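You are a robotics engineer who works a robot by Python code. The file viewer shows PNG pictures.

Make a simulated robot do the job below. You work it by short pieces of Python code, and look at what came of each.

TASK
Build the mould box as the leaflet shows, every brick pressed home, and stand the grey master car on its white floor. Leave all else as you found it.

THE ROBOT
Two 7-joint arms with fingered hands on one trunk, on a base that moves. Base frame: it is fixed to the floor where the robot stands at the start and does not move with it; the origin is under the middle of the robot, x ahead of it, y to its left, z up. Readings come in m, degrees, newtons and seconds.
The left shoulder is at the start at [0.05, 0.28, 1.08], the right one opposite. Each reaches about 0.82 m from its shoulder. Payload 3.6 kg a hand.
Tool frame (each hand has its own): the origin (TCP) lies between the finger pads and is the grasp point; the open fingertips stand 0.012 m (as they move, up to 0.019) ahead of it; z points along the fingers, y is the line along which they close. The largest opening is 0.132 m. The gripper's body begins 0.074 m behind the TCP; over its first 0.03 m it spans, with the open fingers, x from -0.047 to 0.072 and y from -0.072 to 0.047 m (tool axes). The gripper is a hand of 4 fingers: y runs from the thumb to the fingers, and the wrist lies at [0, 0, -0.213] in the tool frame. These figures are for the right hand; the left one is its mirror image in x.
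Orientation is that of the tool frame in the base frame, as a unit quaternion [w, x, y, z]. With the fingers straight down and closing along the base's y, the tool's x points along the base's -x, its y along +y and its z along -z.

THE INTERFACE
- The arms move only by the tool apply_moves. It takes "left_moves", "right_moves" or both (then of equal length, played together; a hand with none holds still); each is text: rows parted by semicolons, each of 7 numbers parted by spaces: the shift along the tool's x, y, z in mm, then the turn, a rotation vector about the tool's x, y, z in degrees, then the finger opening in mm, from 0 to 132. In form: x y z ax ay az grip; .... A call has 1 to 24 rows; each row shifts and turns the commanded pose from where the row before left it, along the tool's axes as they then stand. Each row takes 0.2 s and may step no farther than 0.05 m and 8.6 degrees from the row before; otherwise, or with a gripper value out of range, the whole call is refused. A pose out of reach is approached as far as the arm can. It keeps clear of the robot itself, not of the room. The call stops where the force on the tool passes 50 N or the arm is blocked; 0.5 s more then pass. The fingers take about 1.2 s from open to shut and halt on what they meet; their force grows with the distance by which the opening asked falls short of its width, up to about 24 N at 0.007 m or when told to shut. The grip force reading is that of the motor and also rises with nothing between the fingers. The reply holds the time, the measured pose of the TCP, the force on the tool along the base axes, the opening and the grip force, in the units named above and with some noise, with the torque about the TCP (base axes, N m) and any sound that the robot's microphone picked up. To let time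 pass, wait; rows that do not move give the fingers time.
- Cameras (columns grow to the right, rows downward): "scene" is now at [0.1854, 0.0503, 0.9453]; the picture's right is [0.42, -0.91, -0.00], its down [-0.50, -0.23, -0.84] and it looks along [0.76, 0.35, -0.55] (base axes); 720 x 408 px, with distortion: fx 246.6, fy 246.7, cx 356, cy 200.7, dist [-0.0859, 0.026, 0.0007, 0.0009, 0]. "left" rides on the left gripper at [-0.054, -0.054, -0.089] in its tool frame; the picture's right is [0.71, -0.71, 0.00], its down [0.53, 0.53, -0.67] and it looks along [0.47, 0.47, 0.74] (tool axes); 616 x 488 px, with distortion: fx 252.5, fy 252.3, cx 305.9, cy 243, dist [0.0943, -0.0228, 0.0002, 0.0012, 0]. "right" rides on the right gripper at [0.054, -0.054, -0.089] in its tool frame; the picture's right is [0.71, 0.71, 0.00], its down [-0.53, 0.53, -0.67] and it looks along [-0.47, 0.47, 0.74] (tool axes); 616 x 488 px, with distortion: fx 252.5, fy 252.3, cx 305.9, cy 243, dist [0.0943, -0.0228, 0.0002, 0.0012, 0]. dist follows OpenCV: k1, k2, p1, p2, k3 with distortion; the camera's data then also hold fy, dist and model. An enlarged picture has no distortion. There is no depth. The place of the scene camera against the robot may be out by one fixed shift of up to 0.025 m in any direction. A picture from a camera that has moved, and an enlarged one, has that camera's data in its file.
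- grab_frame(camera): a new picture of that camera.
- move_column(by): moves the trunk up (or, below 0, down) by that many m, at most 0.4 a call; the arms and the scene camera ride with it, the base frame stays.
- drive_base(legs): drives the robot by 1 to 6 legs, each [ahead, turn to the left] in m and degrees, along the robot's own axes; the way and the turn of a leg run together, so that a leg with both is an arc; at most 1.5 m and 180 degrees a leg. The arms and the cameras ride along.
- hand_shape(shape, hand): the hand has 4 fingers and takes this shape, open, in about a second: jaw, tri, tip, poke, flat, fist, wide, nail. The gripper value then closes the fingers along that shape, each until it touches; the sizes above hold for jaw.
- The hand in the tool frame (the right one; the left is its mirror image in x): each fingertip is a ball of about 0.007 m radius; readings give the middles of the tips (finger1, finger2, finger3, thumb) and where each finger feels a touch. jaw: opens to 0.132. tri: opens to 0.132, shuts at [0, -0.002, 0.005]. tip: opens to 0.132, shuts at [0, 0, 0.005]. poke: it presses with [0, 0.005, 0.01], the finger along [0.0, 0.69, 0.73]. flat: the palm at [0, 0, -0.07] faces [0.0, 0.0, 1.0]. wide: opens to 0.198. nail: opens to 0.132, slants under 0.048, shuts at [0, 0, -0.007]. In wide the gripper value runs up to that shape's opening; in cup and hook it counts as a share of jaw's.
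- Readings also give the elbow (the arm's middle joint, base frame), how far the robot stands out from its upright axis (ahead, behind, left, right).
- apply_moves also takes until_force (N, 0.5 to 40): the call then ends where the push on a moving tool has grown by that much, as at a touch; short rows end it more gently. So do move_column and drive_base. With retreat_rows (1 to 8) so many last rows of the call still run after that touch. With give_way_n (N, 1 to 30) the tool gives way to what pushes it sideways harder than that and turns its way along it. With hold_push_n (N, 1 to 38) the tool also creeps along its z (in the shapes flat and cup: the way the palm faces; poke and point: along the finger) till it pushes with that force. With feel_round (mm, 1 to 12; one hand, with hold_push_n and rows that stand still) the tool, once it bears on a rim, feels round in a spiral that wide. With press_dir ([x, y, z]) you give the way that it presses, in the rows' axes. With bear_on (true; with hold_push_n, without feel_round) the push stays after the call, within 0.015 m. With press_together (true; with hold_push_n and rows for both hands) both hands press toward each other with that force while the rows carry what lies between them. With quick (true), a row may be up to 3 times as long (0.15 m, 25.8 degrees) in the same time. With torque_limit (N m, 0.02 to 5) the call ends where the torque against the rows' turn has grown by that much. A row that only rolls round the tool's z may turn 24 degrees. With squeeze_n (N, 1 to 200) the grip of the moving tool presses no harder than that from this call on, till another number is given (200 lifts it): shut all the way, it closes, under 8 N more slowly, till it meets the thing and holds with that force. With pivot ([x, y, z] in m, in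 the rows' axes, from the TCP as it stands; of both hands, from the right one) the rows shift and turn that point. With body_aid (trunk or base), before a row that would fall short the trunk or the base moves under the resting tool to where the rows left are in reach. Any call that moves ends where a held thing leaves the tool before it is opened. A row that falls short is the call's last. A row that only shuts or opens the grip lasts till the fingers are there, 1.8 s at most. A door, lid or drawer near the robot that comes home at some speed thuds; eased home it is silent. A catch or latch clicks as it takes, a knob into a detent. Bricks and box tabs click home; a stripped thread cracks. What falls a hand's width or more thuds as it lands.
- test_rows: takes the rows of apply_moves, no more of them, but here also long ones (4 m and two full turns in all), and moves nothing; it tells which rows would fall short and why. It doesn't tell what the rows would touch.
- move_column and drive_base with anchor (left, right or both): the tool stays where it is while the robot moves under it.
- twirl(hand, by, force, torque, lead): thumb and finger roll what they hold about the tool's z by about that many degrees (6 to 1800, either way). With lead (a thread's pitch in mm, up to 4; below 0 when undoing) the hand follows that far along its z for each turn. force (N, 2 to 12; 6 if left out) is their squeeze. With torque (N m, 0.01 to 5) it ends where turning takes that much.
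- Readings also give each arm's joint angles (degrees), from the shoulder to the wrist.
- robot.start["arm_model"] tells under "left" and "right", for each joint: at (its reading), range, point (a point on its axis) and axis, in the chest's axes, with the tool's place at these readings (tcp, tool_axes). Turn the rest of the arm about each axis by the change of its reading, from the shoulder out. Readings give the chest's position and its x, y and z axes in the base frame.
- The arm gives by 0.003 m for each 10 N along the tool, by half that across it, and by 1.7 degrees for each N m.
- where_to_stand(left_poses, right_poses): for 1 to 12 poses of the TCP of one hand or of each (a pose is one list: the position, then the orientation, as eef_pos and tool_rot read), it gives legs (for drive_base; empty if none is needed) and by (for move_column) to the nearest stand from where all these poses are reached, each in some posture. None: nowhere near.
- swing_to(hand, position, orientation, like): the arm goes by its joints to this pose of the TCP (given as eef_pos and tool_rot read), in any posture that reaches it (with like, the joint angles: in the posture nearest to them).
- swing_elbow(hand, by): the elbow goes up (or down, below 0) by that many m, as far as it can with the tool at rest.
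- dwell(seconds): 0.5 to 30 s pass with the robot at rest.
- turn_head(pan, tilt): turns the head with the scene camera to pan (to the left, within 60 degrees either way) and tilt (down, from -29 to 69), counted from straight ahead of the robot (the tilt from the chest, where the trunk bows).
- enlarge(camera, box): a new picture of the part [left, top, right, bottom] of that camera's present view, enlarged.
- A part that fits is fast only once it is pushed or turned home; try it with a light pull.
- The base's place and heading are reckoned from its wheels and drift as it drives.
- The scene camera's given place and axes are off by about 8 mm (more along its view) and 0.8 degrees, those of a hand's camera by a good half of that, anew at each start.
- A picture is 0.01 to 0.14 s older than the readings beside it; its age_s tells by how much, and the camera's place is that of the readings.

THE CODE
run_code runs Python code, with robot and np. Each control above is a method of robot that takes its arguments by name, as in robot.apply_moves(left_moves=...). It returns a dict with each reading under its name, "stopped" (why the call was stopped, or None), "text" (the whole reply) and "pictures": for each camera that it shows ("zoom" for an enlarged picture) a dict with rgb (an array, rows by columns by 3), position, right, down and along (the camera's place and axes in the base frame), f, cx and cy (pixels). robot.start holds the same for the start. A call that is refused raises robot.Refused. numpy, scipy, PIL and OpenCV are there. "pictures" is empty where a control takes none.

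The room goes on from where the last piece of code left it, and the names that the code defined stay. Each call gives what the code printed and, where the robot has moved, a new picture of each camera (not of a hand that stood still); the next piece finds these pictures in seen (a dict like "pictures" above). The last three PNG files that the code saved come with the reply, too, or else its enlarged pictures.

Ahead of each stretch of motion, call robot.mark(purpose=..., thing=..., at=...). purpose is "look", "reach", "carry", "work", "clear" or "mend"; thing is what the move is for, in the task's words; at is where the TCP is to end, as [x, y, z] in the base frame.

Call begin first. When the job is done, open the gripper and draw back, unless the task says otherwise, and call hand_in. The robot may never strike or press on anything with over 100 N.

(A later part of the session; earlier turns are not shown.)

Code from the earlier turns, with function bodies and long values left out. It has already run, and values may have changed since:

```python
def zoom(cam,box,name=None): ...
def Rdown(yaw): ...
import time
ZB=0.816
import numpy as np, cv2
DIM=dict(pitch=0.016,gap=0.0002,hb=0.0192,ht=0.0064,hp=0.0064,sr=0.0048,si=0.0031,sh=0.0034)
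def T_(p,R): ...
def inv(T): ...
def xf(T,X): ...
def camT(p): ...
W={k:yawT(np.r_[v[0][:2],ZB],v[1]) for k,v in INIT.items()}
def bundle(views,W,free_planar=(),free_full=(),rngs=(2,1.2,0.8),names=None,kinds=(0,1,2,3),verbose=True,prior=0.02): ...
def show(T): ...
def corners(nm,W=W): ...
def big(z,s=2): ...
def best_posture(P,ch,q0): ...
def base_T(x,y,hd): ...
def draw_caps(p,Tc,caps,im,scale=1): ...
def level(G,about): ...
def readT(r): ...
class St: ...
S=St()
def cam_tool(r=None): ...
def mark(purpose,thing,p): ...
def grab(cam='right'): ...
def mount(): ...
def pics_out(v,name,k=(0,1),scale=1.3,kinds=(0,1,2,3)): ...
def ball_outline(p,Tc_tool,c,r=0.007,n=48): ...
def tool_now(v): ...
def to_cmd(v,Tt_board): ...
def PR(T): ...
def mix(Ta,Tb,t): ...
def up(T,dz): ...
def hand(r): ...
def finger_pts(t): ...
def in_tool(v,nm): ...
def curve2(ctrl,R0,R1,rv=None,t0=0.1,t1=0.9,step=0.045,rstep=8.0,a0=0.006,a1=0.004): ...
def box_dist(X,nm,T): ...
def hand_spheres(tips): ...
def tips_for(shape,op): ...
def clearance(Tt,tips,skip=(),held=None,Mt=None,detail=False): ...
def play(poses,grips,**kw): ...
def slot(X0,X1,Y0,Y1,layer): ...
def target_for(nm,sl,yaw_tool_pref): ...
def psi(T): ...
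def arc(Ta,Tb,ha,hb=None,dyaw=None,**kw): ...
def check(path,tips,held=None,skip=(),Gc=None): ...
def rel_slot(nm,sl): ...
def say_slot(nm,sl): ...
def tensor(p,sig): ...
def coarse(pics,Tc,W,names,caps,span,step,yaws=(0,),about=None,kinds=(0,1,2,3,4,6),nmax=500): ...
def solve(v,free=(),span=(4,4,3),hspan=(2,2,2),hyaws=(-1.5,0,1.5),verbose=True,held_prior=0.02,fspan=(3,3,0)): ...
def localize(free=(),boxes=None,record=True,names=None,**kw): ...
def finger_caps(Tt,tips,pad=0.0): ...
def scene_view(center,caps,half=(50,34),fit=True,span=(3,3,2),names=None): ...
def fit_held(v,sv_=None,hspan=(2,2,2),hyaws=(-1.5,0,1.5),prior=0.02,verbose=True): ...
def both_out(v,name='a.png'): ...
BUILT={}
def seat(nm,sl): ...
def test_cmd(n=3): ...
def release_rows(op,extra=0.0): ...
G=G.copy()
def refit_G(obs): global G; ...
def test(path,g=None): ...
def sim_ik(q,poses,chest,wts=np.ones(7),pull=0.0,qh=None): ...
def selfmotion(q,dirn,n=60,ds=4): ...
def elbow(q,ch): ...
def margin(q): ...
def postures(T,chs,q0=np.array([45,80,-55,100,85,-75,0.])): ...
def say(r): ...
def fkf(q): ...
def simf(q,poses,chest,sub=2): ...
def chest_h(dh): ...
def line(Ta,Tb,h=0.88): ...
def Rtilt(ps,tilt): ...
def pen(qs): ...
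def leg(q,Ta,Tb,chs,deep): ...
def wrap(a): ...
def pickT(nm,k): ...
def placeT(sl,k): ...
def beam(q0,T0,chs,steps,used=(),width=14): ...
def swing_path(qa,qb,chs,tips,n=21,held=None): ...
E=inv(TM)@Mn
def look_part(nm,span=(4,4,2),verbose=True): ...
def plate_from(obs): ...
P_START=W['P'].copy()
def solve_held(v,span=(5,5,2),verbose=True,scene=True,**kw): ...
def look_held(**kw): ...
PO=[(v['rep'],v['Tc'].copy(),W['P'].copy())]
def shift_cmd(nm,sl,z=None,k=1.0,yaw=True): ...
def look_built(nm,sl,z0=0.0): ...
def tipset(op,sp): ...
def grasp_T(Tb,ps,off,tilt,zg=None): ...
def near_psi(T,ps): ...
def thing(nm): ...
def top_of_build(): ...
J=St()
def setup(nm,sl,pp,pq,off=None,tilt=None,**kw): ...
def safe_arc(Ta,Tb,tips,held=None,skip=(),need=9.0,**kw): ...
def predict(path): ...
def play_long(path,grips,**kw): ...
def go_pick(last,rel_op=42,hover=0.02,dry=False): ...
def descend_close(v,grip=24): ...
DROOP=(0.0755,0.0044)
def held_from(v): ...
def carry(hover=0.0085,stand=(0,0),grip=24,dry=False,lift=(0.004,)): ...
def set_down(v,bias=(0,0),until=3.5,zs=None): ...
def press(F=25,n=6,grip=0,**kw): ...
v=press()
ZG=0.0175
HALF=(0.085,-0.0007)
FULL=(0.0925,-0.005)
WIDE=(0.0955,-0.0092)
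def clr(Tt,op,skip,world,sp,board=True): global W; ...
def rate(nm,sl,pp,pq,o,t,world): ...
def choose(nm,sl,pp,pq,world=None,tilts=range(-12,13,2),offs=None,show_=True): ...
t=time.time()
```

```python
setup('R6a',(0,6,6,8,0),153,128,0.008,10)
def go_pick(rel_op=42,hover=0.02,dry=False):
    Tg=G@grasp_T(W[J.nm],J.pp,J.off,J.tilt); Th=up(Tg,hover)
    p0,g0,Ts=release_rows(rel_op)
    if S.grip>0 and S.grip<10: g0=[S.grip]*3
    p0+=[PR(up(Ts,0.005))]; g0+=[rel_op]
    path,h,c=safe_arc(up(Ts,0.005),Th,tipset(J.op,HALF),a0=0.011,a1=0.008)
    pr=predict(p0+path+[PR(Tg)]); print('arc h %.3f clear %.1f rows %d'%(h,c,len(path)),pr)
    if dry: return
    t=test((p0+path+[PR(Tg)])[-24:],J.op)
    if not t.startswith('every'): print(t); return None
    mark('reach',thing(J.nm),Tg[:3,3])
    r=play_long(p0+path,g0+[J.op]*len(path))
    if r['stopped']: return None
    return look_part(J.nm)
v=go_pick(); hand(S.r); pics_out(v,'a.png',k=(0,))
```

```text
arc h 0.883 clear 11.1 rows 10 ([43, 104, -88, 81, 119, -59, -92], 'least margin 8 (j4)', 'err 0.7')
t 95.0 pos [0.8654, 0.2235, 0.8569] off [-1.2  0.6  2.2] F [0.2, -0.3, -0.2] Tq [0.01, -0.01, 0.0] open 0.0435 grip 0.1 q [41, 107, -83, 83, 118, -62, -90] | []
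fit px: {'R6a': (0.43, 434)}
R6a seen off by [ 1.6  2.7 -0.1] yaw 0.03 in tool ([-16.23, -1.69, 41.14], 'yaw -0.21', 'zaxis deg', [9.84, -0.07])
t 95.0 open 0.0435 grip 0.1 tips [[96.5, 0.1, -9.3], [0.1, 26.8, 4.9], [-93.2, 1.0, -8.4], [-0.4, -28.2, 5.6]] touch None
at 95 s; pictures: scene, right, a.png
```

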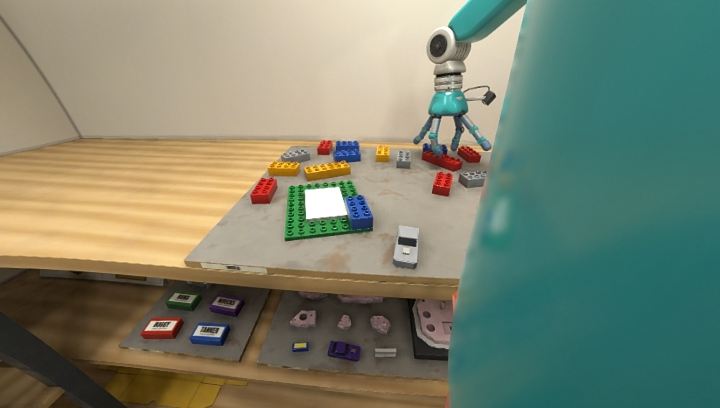

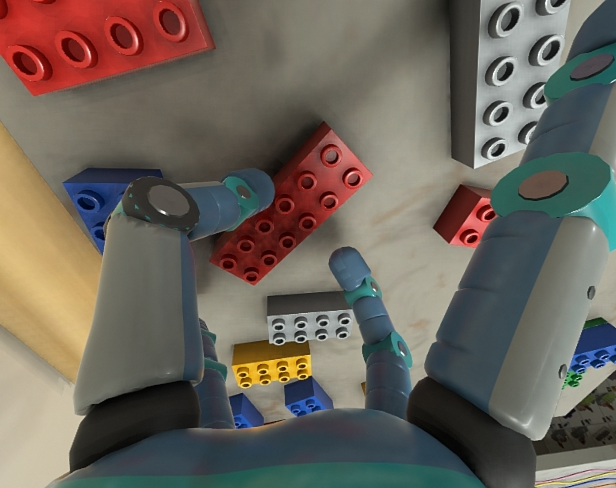

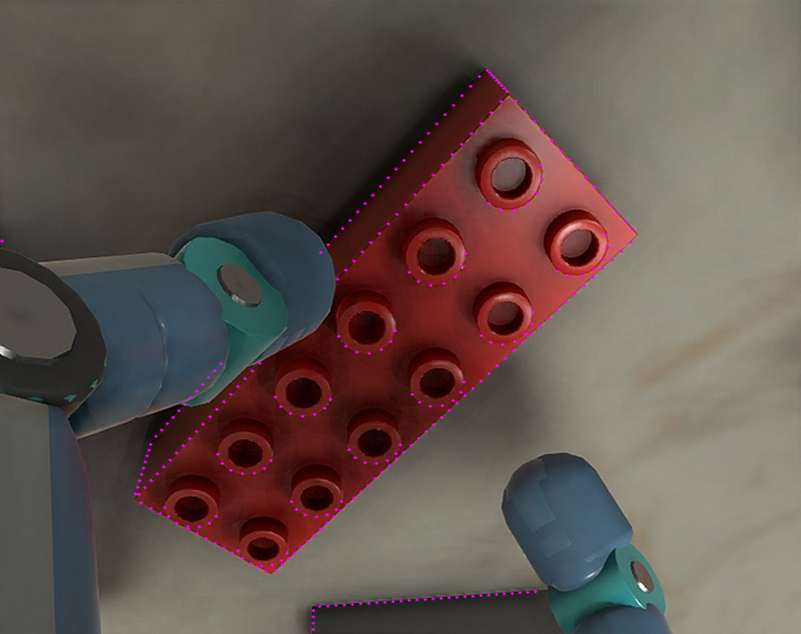

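```python
def grab_part(v,grip=24):
    r=descend_close(v,grip); hand(r)
    tc=r.get('right_touch')
    if r['stopped'] or not(tc and tc[1] and tc[3]): print('NO GRIP'); return None
    v=look_part(J.nm,span=(2.4,2.4,1.6)); held_from(v); return v
v=grab_part(v)
if v: v=carry(stand=(0.0035,-0.0005))
```

```text
t 97.4 pos [0.8679, 0.2241, 0.8334] off [-1.1  0.4 -0.4] F [0.4, 0.9, 0.2] Tq [-0.03, 0.0, 0.01] open 0.0315 grip 23.7 q [40, 104, -84, 81, 118, -59, -91] | ['right_touch: [-, [0.0, 0.0177, 0.0045], -, [-0.0006, -0.0156, 0.0036]]']
t 97.4 open 0.0315 grip 23.7 tips [[88.2, 0.1, -2.1], [-0.5, 20.0, 3.3], [-85.9, -0.6, -0.9], [0.0, -18.8, 3.8]] touch [None, [0.0, 0.0177, 0.0045], None, [-0.0006, -0.0156, 0.0036]]
fit px: {'R6a': (0.55, 408)}
R6a seen off by [0.8 2.3 0.8] yaw -0.40 in tool ([-11.13, 1.06, 18.91], 'yaw 0.31', 'zaxis deg', [9.88, -0.03])
arc h 0.884 clear 16.5 rows 12 ([51, 89, -76, 110, 96, -63, -13], 'least margin 31 (j4)', 'err 0.6')
t 99.9 pos [0.618, 0.3499, 0.848] off [-1.3  0.8  0.3] F [0.4, 0.0, 0.4] Tq [0.0, -0.03, -0.01] open 0.0315 grip 24.1 q [56, 92, -78, 112, 98, -64, -13] | ['right_touch: [-, [0.0005, 0.0164, 0.0035], -, [0.0001, -0.0149, 0.0036]]']
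t 99.9 open 0.0315 grip 24.1 tips [[80.1, 0.2, 3.2], [-0.5, 20.0, 3.3], [-79.2, -0.3, 2.2], [0.0, -18.8, 3.8]] touch [None, [0.0005, 0.0164, 0.0035], None, [0.0001, -0.0149, 0.0036]]
coarse [2. 0. 1.] 0.638 0.793
fit px: {'B4a': (0.44, 402), 'P': (0.26, 517), 'T4b': (0.22, 64), 'T4c': (0.19, 55), 'T4a': (0.18, 140)}
fit px: {'R6a': (0.33, 900)}
held moved by ([0.5, 0.4, 0.4], [0.57, -1.14, 0.51])
vision-cmd ([-1.5, 1.6, -0.6], [0.27, 0.01, -0.4]) in tool ([-10.6, 0.64, 18.62], 'yaw -0.20', 'zaxis deg', [8.76, 0.54])
R6a vs slot: mm [2.94 1.27 8.29] yaw 0.11 tilt [0.98 0.34]
at 100 s; pictures: scene, right, a.png
```

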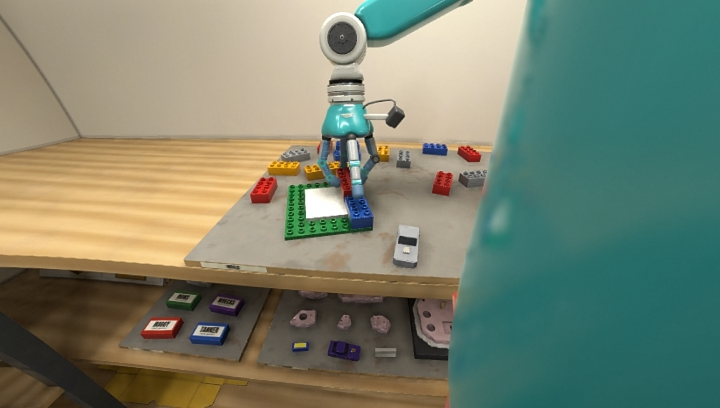

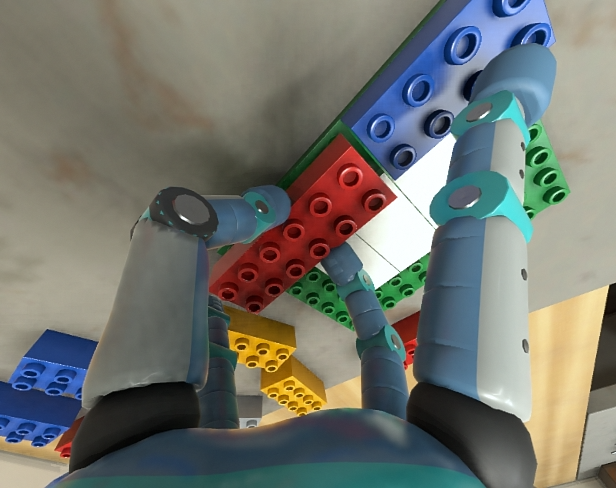

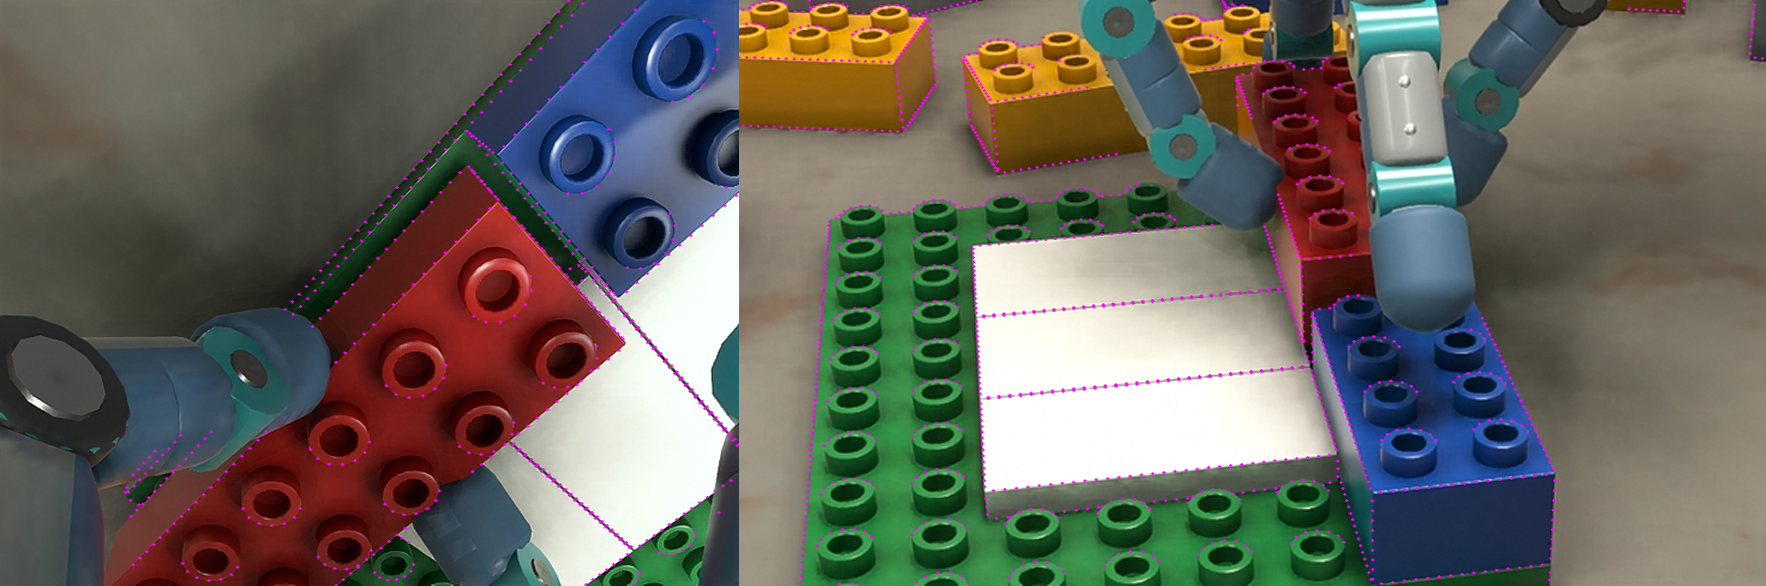

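```python
v=set_down(v); both_out(v); hand(S.r)
```

```text
t 102.0 pos [0.6173, 0.3455, 0.8419] off [-0.3 -0.4  2.6] F [0.0, -0.4, 3.0] Tq [0.01, 0.01, 0.01] open 0.0317 grip 23.4 q [55, 92, -78, 113, 96, -63, -12] | ['right_touch: [-, [-0.0004, 0.0169, 0.0041], -, [0.0004, -0.0149, 0.0026]]', "stopped in row 7 (right hand): the force on the tool changed by as much as was asked; the commanded pose now lies on the row's line, as far along as the tool got"]
R6a vs slot: mm [-0.   -0.13  3.49] yaw -0.04 tilt [-0.14  0.32]
([-10.51, 0.57, 18.18], 'yaw -0.00', 'zaxis deg', [8.79, 0.71])
t 102.0 open 0.0317 grip 23.4 tips [[80.1, 0.2, 3.2], [-0.5, 20.0, 3.3], [-79.2, -0.3, 2.2], [-0.2, -18.8, 3.1]] touch [None, [-0.0004, 0.0169, 0.0041], None, [0.0004, -0.0149, 0.0026]]
at 102 s; pictures: scene, right, a.png
```

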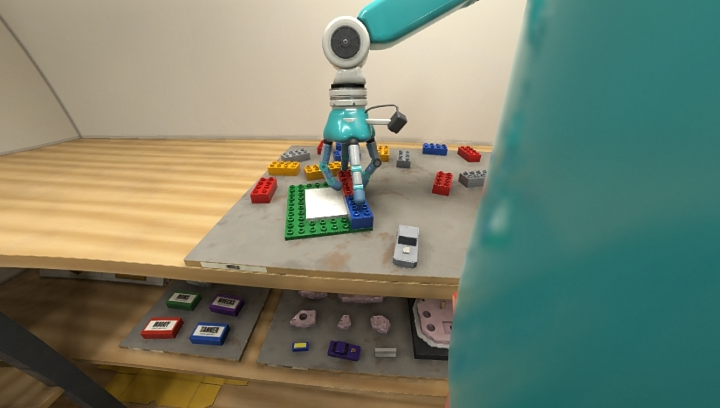

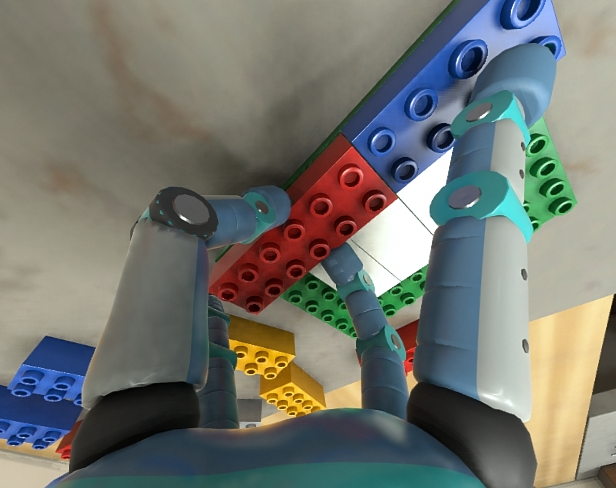

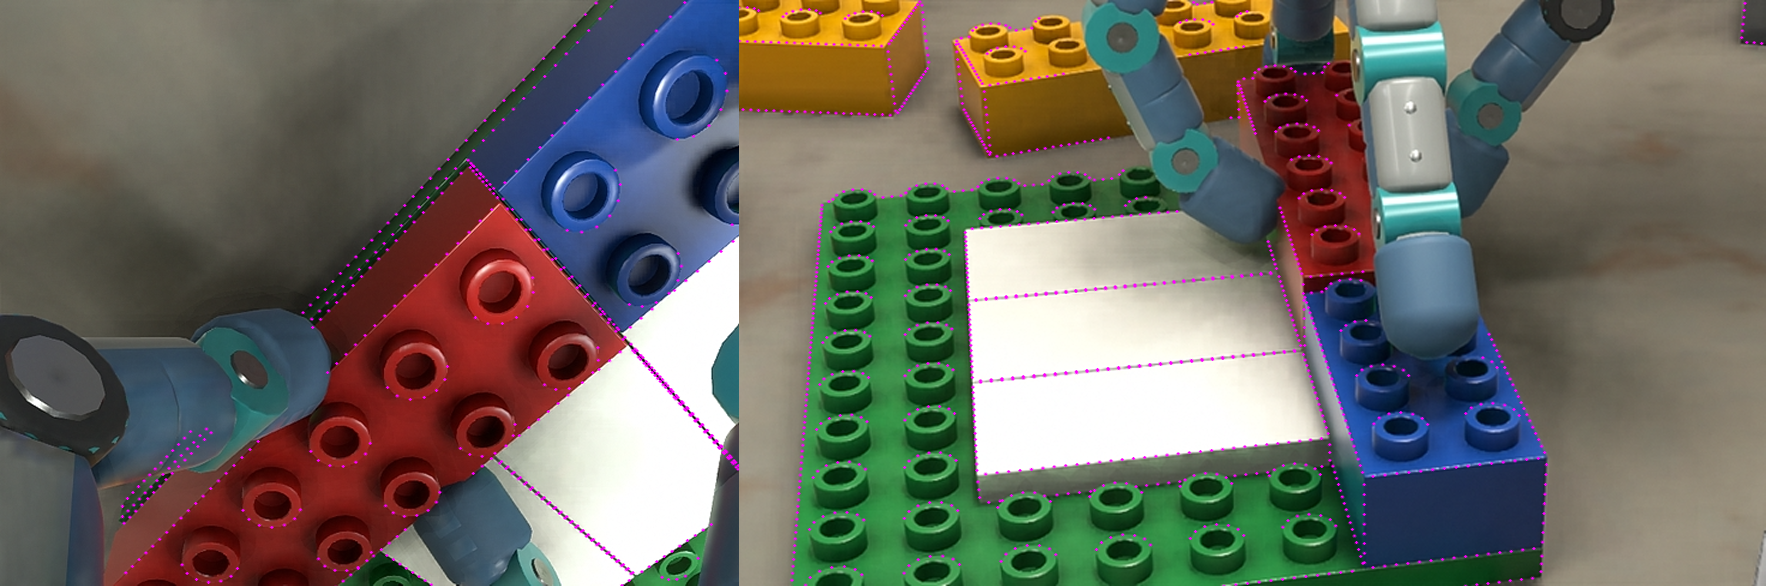

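```python
v=press(30,grip=24); both_out(v)
```

```text
t 103.4 pos [0.6164, 0.3478, 0.8362] off [-1.2  1.9 -5.7] F [1.3, -3.3, 24.3] Tq [-0.16, 0.2, 0.05] open 0.0344 grip 24.7 q [54, 91, -78, 112, 95, -62, -12] | ['right_mean force: [0.41, -2.2, 18.86]', 'right_touch: [[0.0807, 0.0015, 0.0061], [0.0002, 0.0165, 0.0015], -, [0.0002, -0.0166, 0.0025]]']
t 103.4 open 0.0344 grip 24.7 tips [[82.1, -0.6, 2.2], [0.0, 19.3, 1.9], [-81.5, -0.2, 1.8], [0.6, -18.5, 3.4]] touch [[0.0807, 0.0015, 0.0061], [0.0002, 0.0165, 0.0015], None, [0.0002, -0.0166, 0.0025]]
R6a vs slot: mm [ 0.09  3.21 -0.56] yaw -0.38 tilt [-0.74 -3.94]
([-9.92, 2.67, 15.07], 'yaw 0.43', 'zaxis deg', [9.24, -3.25])
at 103 s; pictures: scene, right, a.png
```

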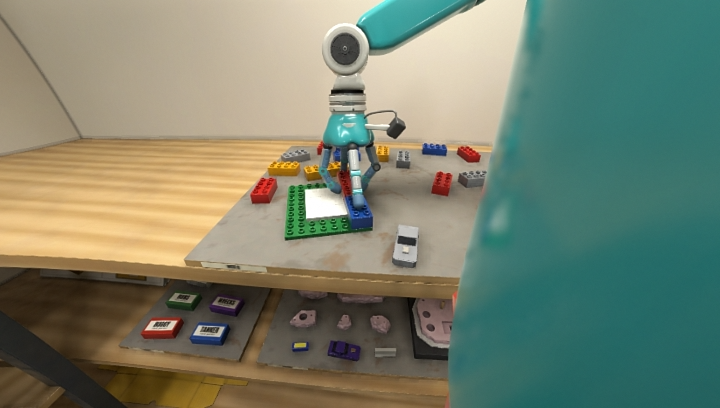

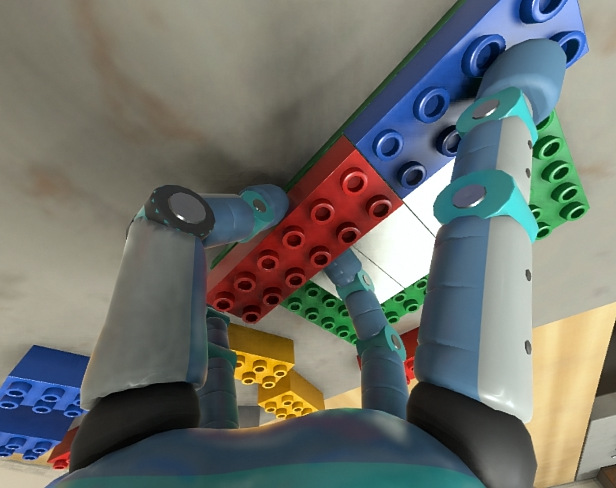

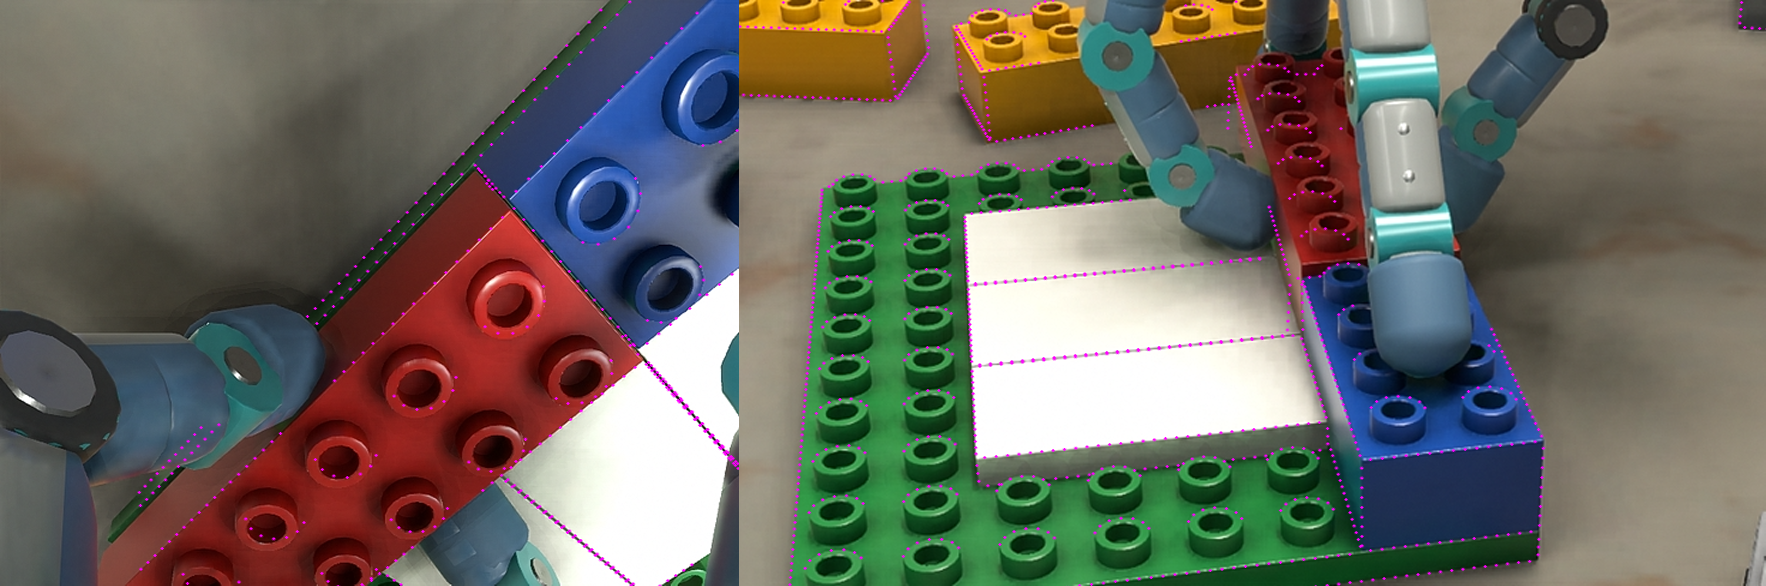

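```python
def look_seat(nm,sl,verbose=False):
    """fit a part that is on its studs: start from its slot and search the height"""
    full=grab('right'); boxes=[[170,70,440,284],[170,190,440,404],[0,0,330,260],[290,0,616,260]]
    v=dict(pics=[zoom('right',b) for b in boxes],rep=camT(full),full=full,tips=S.r['right_fingertips'])
    v['Tc']=inv(G)@v['rep']@E; near=[k for k in W if k=='P' or k in BUILT]; W[nm]=up(W['P']@sl,0.0017)
    v['caps']=finger_caps(tool_now(v),v['tips'])
    D,s=coarse(v['pics'],v['Tc'],W,near,v['caps'],(4,4,2),1.0,nmax=350); v['Tc']=inv(D)@v['Tc']
    D2,s2=coarse(v['pics'],v['Tc'],W,near,v['caps'],(1.5,1.5,1.5),0.5,yaws=(-.5,0,.5),about=W[nm][:3,3],nmax=350); v['Tc']=inv(D2)@v['Tc']
    u=dict(v,names=near); bundle([u],W,rngs=(0.9,0.6,0.4),kinds=(0,1,2,3,4,6),verbose=verbose); v['Tc']=u['Tc']; v['caps']=finger_caps(tool_now(v),v['tips'])
    hk=S.held; S.held=nm; S.Mh=inv(v['Tc'])@W[nm]; v['sv']=scene_view(W[nm][:3,3]*.6+W['P'][:3,3]*.4,v['caps'],names=near,span=(4,4,2))
    fit_held(v,v['sv'],hspan=(0,0,2.4),hyaws=(0,),verbose=verbose); S.held=hk; PO.append((v['rep'],v['Tc'].copy(),W['P'].copy())); say_slot(nm,sl); return v
def press(F=25,n=6,grip=24,**kw):
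    pd=[round(float(x),4) for x in S.cmd[:3,:3].T@np.array([0,0,-1.])]
    r=play([PR(S.cmd)]*n,grip,hold_push_n=F,press_dir=pd,**kw); hand(r); J.click='click' in r['text']
    return look_seat(J.nm,J.sl)
v=look_seat(J.nm,J.sl)
v=press(38,n=6); both_out(v)
```

```text
R6a vs slot: mm [-0.04 -0.09  3.03] yaw -0.03 tilt [-0.33  0.08]
t 104.8 pos [0.6171, 0.3485, 0.8313] off [-0.5  2.6 -4.9] F [0.7, -3.0, 36.3] Tq [-0.15, 0.3, 0.27] open 0.0364 grip 24.1 q [54, 90, -78, 112, 96, -62, -13] | ['right_mean force: [0.67, -3.14, 33.23]', 'right_touch: [[0.0824, 0.0018, 0.0034], [-0.0016, 0.0155, 0.0027], [-0.0822, 0.0001, 0.0063], [0.0004, -0.0168, 0.0038]]']
t 104.8 open 0.0364 grip 24.1 tips [[84.0, 0.3, 0.5], [0.3, 18.4, 0.1], [-81.5, -0.2, 1.8], [0.0, -19.3, 4.0]] touch [[0.0824, 0.0018, 0.0034], [-0.0016, 0.0155, 0.0027], [-0.0822, 0.0001, 0.0063], [0.0004, -0.0168, 0.0038]]
R6a vs slot: mm [-0.12 -0.08  2.94] yaw -0.01 tilt [-0.32 -0.55]
at 105 s; pictures: scene, right, a.png
```

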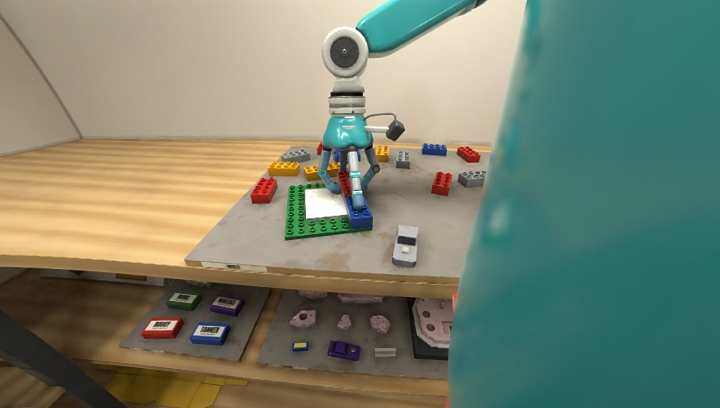

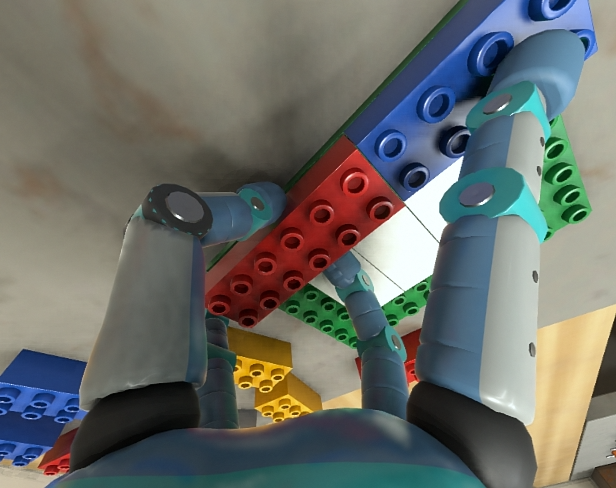

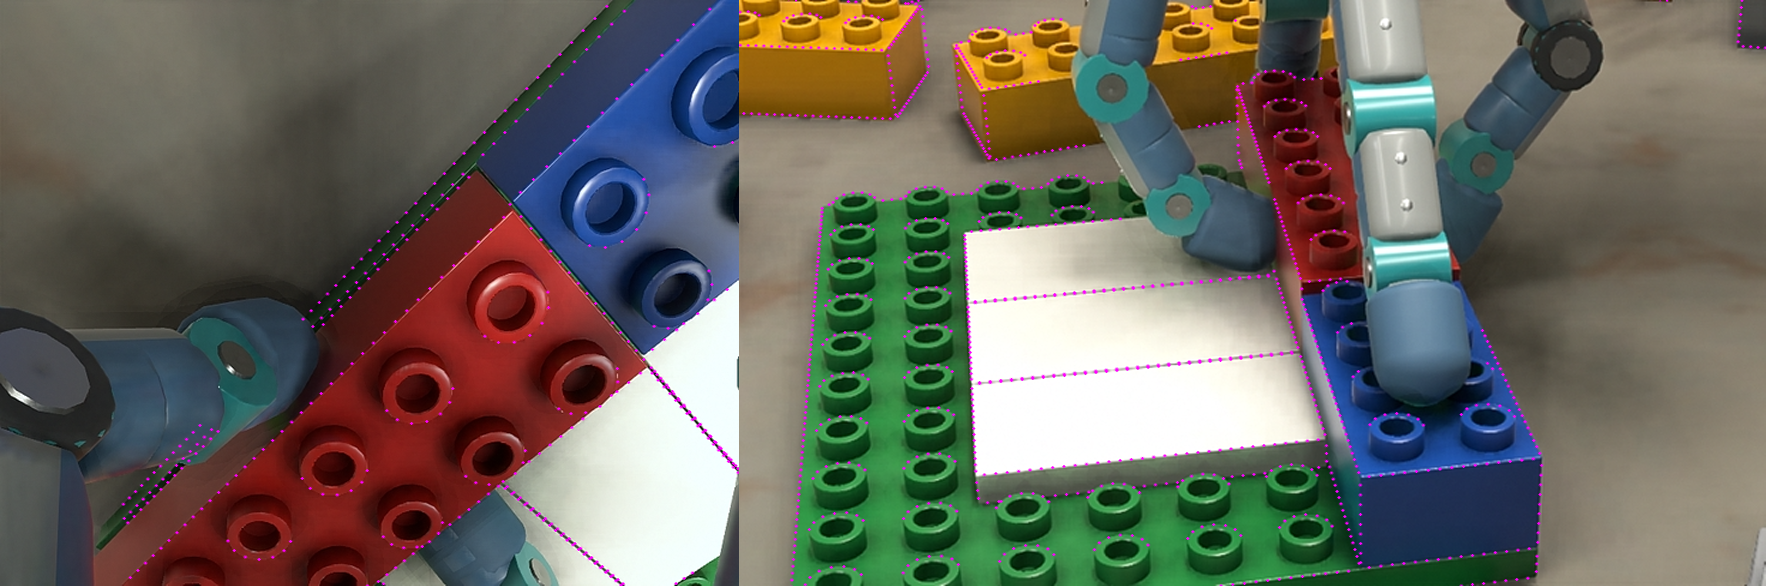

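```python
def top_press(v,F=36,n=8,offx=0.0):
    Tq=W['P']@J.sl; D=rel_slot(J.nm,J.sl)
    Tt=T_(Tq[:3,3]+Rdown(J.pq)[:,0]*offx+[0,0,D[2,3]+DIM['hb']+DIM['sh']+0.012+0.0025],Rdown(J.pq))
    p0,g0,Ts=release_rows(42)
    Tb=G@Tt
    if abs(S.r['right_wrist_force'][2])<8: p0,g0=p0[1:],g0[1:]
    path=[]
    for kz,kx in ((0.2,0.05),(0.6,0.4),(0.92,0.8),(1,1)):
        T=mix(Ts,Tb,kx); T[2,3]=Ts[2,3]+(Tb[2,3]-Ts[2,3])*kz; path.append(PR(T))
    S.held=None; mark('work',thing(J.nm),Tb[:3,3]-[0,0,.006])
    r=play(p0+path+[PR(Tb)],g0+[42,42,42,36,3]); hand(r)
    if r['stopped']: return None
    r=play([PR(S.cmd)]*n,3,hold_push_n=F); hand(r); J.click='click' in r['text']
    return look_seat(J.nm,J.sl)
v=top_press(v); both_out(v)
```

```text
t 108.0 pos [0.6221, 0.3529, 0.8606] off [0.5 0.  1.3] F [0.0, 0.0, 0.3] Tq [0.0, 0.03, 0.02] open 0.0041 grip 0.0 q [56, 94, -77, 120, 86, -64, -2] | []
t 108.0 open 0.0041 grip 0.0 tips [[91.8, -0.5, -4.7], [-0.2, 3.0, 1.7], [-90.9, 0.0, -3.4], [0.4, -5.4, 2.8]] touch None
t 110.1 pos [0.6189, 0.358, 0.8469] off [ -2.7   5.1 -12.4] F [-1.3, -0.4, 33.7] Tq [-0.08, 0.18, -0.01] open 0.0092 grip 21.5 q [55, 92, -77, 119, 84, -62, -1] | ['right_mean force: [-1.41, -0.43, 21.94]', 'right_touch: [[0.0858, 0.0004, 0.0045], -, -, -]']
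t 110.1 open 0.0092 grip 21.5 tips [[85.3, -0.2, -1.0], [0.5, 6.6, 2.6], [-85.4, 0.0, -1.4], [-0.6, -1.7, -0.3]] touch [[0.0858, 0.0004, 0.0045], None, None, None]
R6a vs slot: mm [-0.41  0.37  2.12] yaw 0.39 tilt [ 0.96 -1.3 ]
at 110 s; pictures: scene, right, a.png
```

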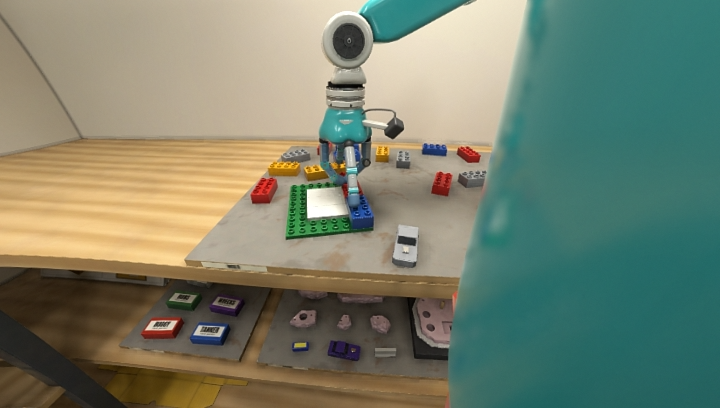

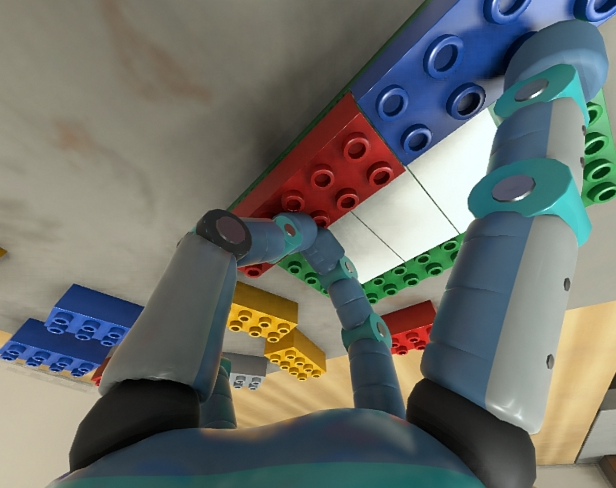

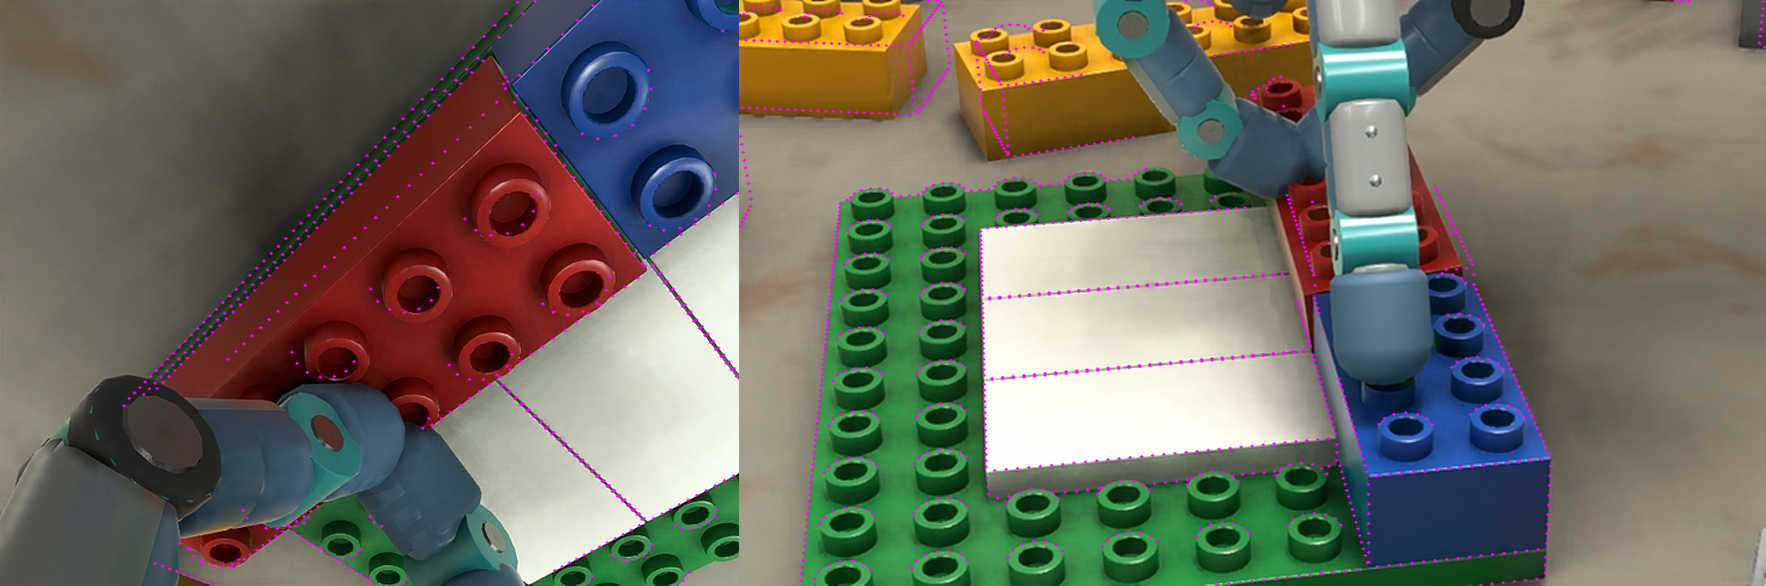

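```python
import inspect
print(S.r['text'])
a=robot.grab_frame(camera='right'); b=robot.grab_frame(camera='scene')
from PIL import Image
Image.fromarray(a['pictures']['right']['rgb']).resize((1232,976),Image.LANCZOS).save('r.png')
Image.fromarray(b['pictures']['scene']['rgb']).resize((1440,816),Image.LANCZOS).save('s.png')
```

```text
time: 110.1
left_eef_pos: [-0.1898, 0.457, 1.0528]
left_tool_rot: [0.001, -0.681, 0.732, 0.0]
left_wrist_force: [-0.2, -0.6, 0.5]
left_mean force: [-0.2, -0.03, 0.09]
left_wrist_torque: [0.01, -0.01, 0.0]
left_opening: 0.132
left_grip_force: 0.1
left_shape: jaw
left_fingertips: [[-0.073, 0.0009, 0.0043], [-0.0005, 0.0725, 0.0051], [0.0734, 0.0003, 0.0047], [0.0003, -0.0733, 0.005]]
left_joint angles: [55.0, 80.0, -30.3, 113.2, -81.8, 108.1, -43.4]
left_elbow: [-0.3784, 0.2632, 1.1722]
right_eef_pos: [0.6189, 0.358, 0.8469]
right_tool_rot: [0.001, -0.324, 0.946, 0.007]
right_wrist_force: [-1.3, -0.4, 33.7]
right_mean force: [-1.41, -0.43, 21.94]
right_wrist_torque: [-0.08, 0.18, -0.01]
right_opening: 0.0092
right_grip_force: 21.5
right_shape: tip
right_fingertips: [[0.0853, -0.0002, -0.001], [0.0005, 0.0066, 0.0026], [-0.0854, 0.0, -0.0014], [-0.0006, -0.0017, -0.0003]]
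right_touch: [[0.0858, 0.0004, 0.0045], -, -, -]
right_joint angles: [54.7, 92.2, -77.1, 118.6, 83.7, -62.2, -1.2]
right_elbow: [0.7465, 0.1324, 1.1919]
right joints allow a turn about the tool's z of: [170.0, -170.0]
trunk travel left (down, up): [-0.432, 0.244]
robot x, y, heading: [0.1634, 0.039, 86.0]
stands out: [0.472, 0.26, 0.632, 0.649]
chest position: [0.1622, 0.0434, 1.156]
chest axes: [[0.0722, 0.9971, -0.0251], [-0.9974, 0.0722, -0.002], [-0.0002, 0.0251, 0.9997]]
head pan, tilt: [-59.9, 29.9]
at 110 s; pictures: r.png, s.png
```

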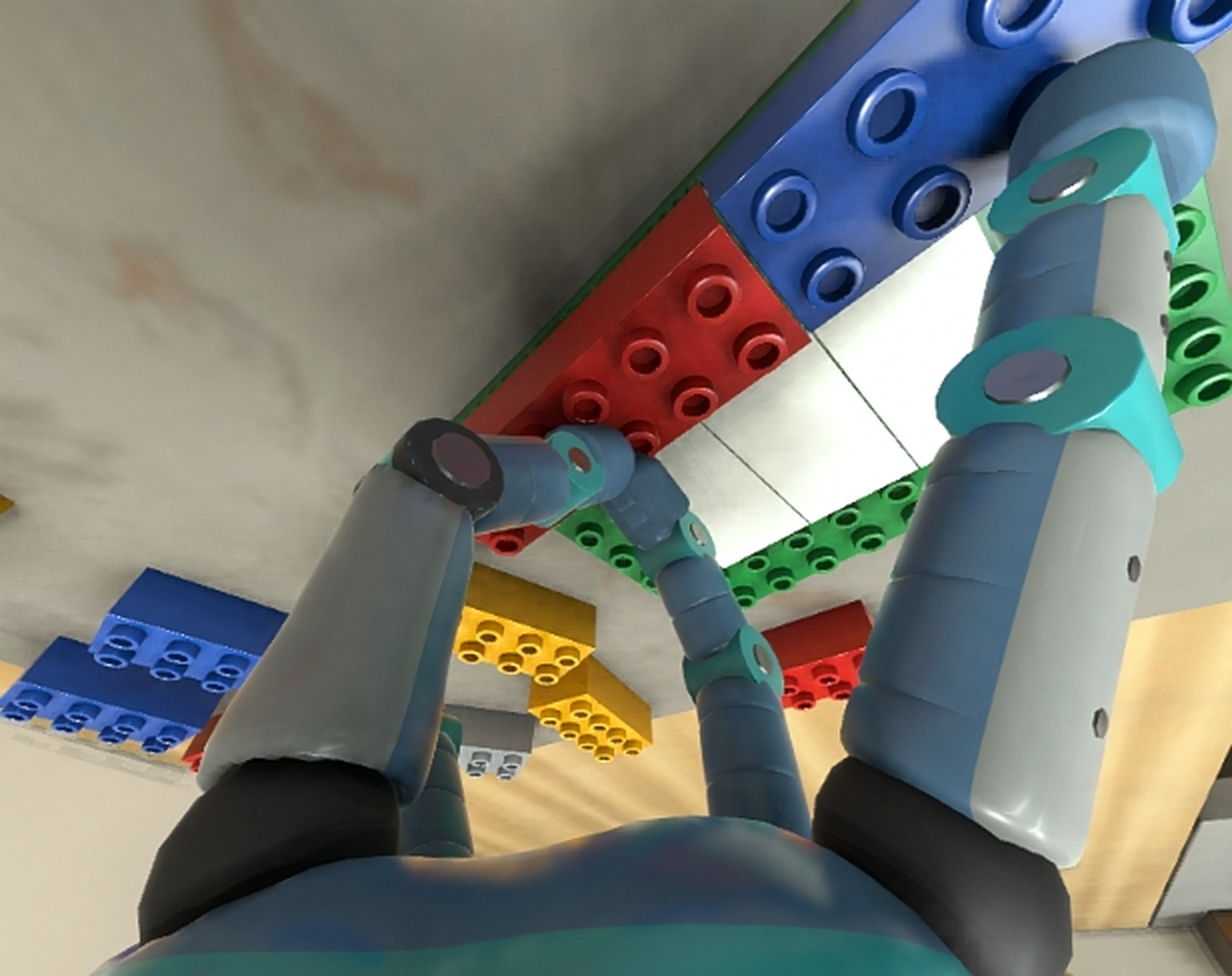

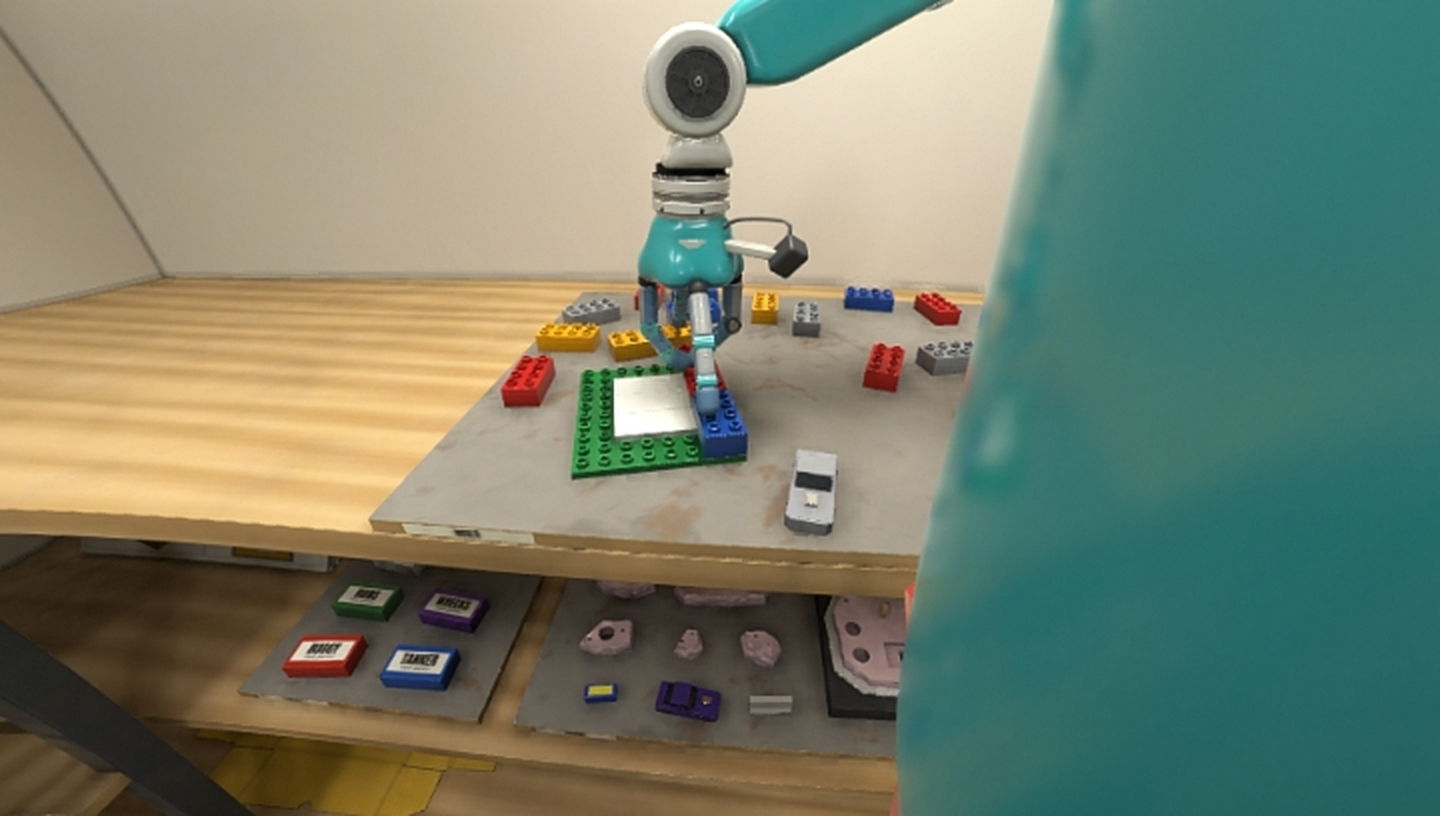

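```python
z1=zoom('right',[330,70,440,190]); z2=zoom('scene',[320,170,390,240]); z3=zoom('right',[200,150,340,290])
Image.fromarray(big(z1,1.6)).save('z1.png'); Image.fromarray(big(z2,2)).save('z2.png'); Image.fromarray(big(z3,1.6)).save('z3.png')
print(z1['rgb'].shape,z2['rgb'].shape)
```

```text
(488, 616, 3) (411, 720, 3)
at 110 s; pictures: z1.png, z2.png, z3.png
```

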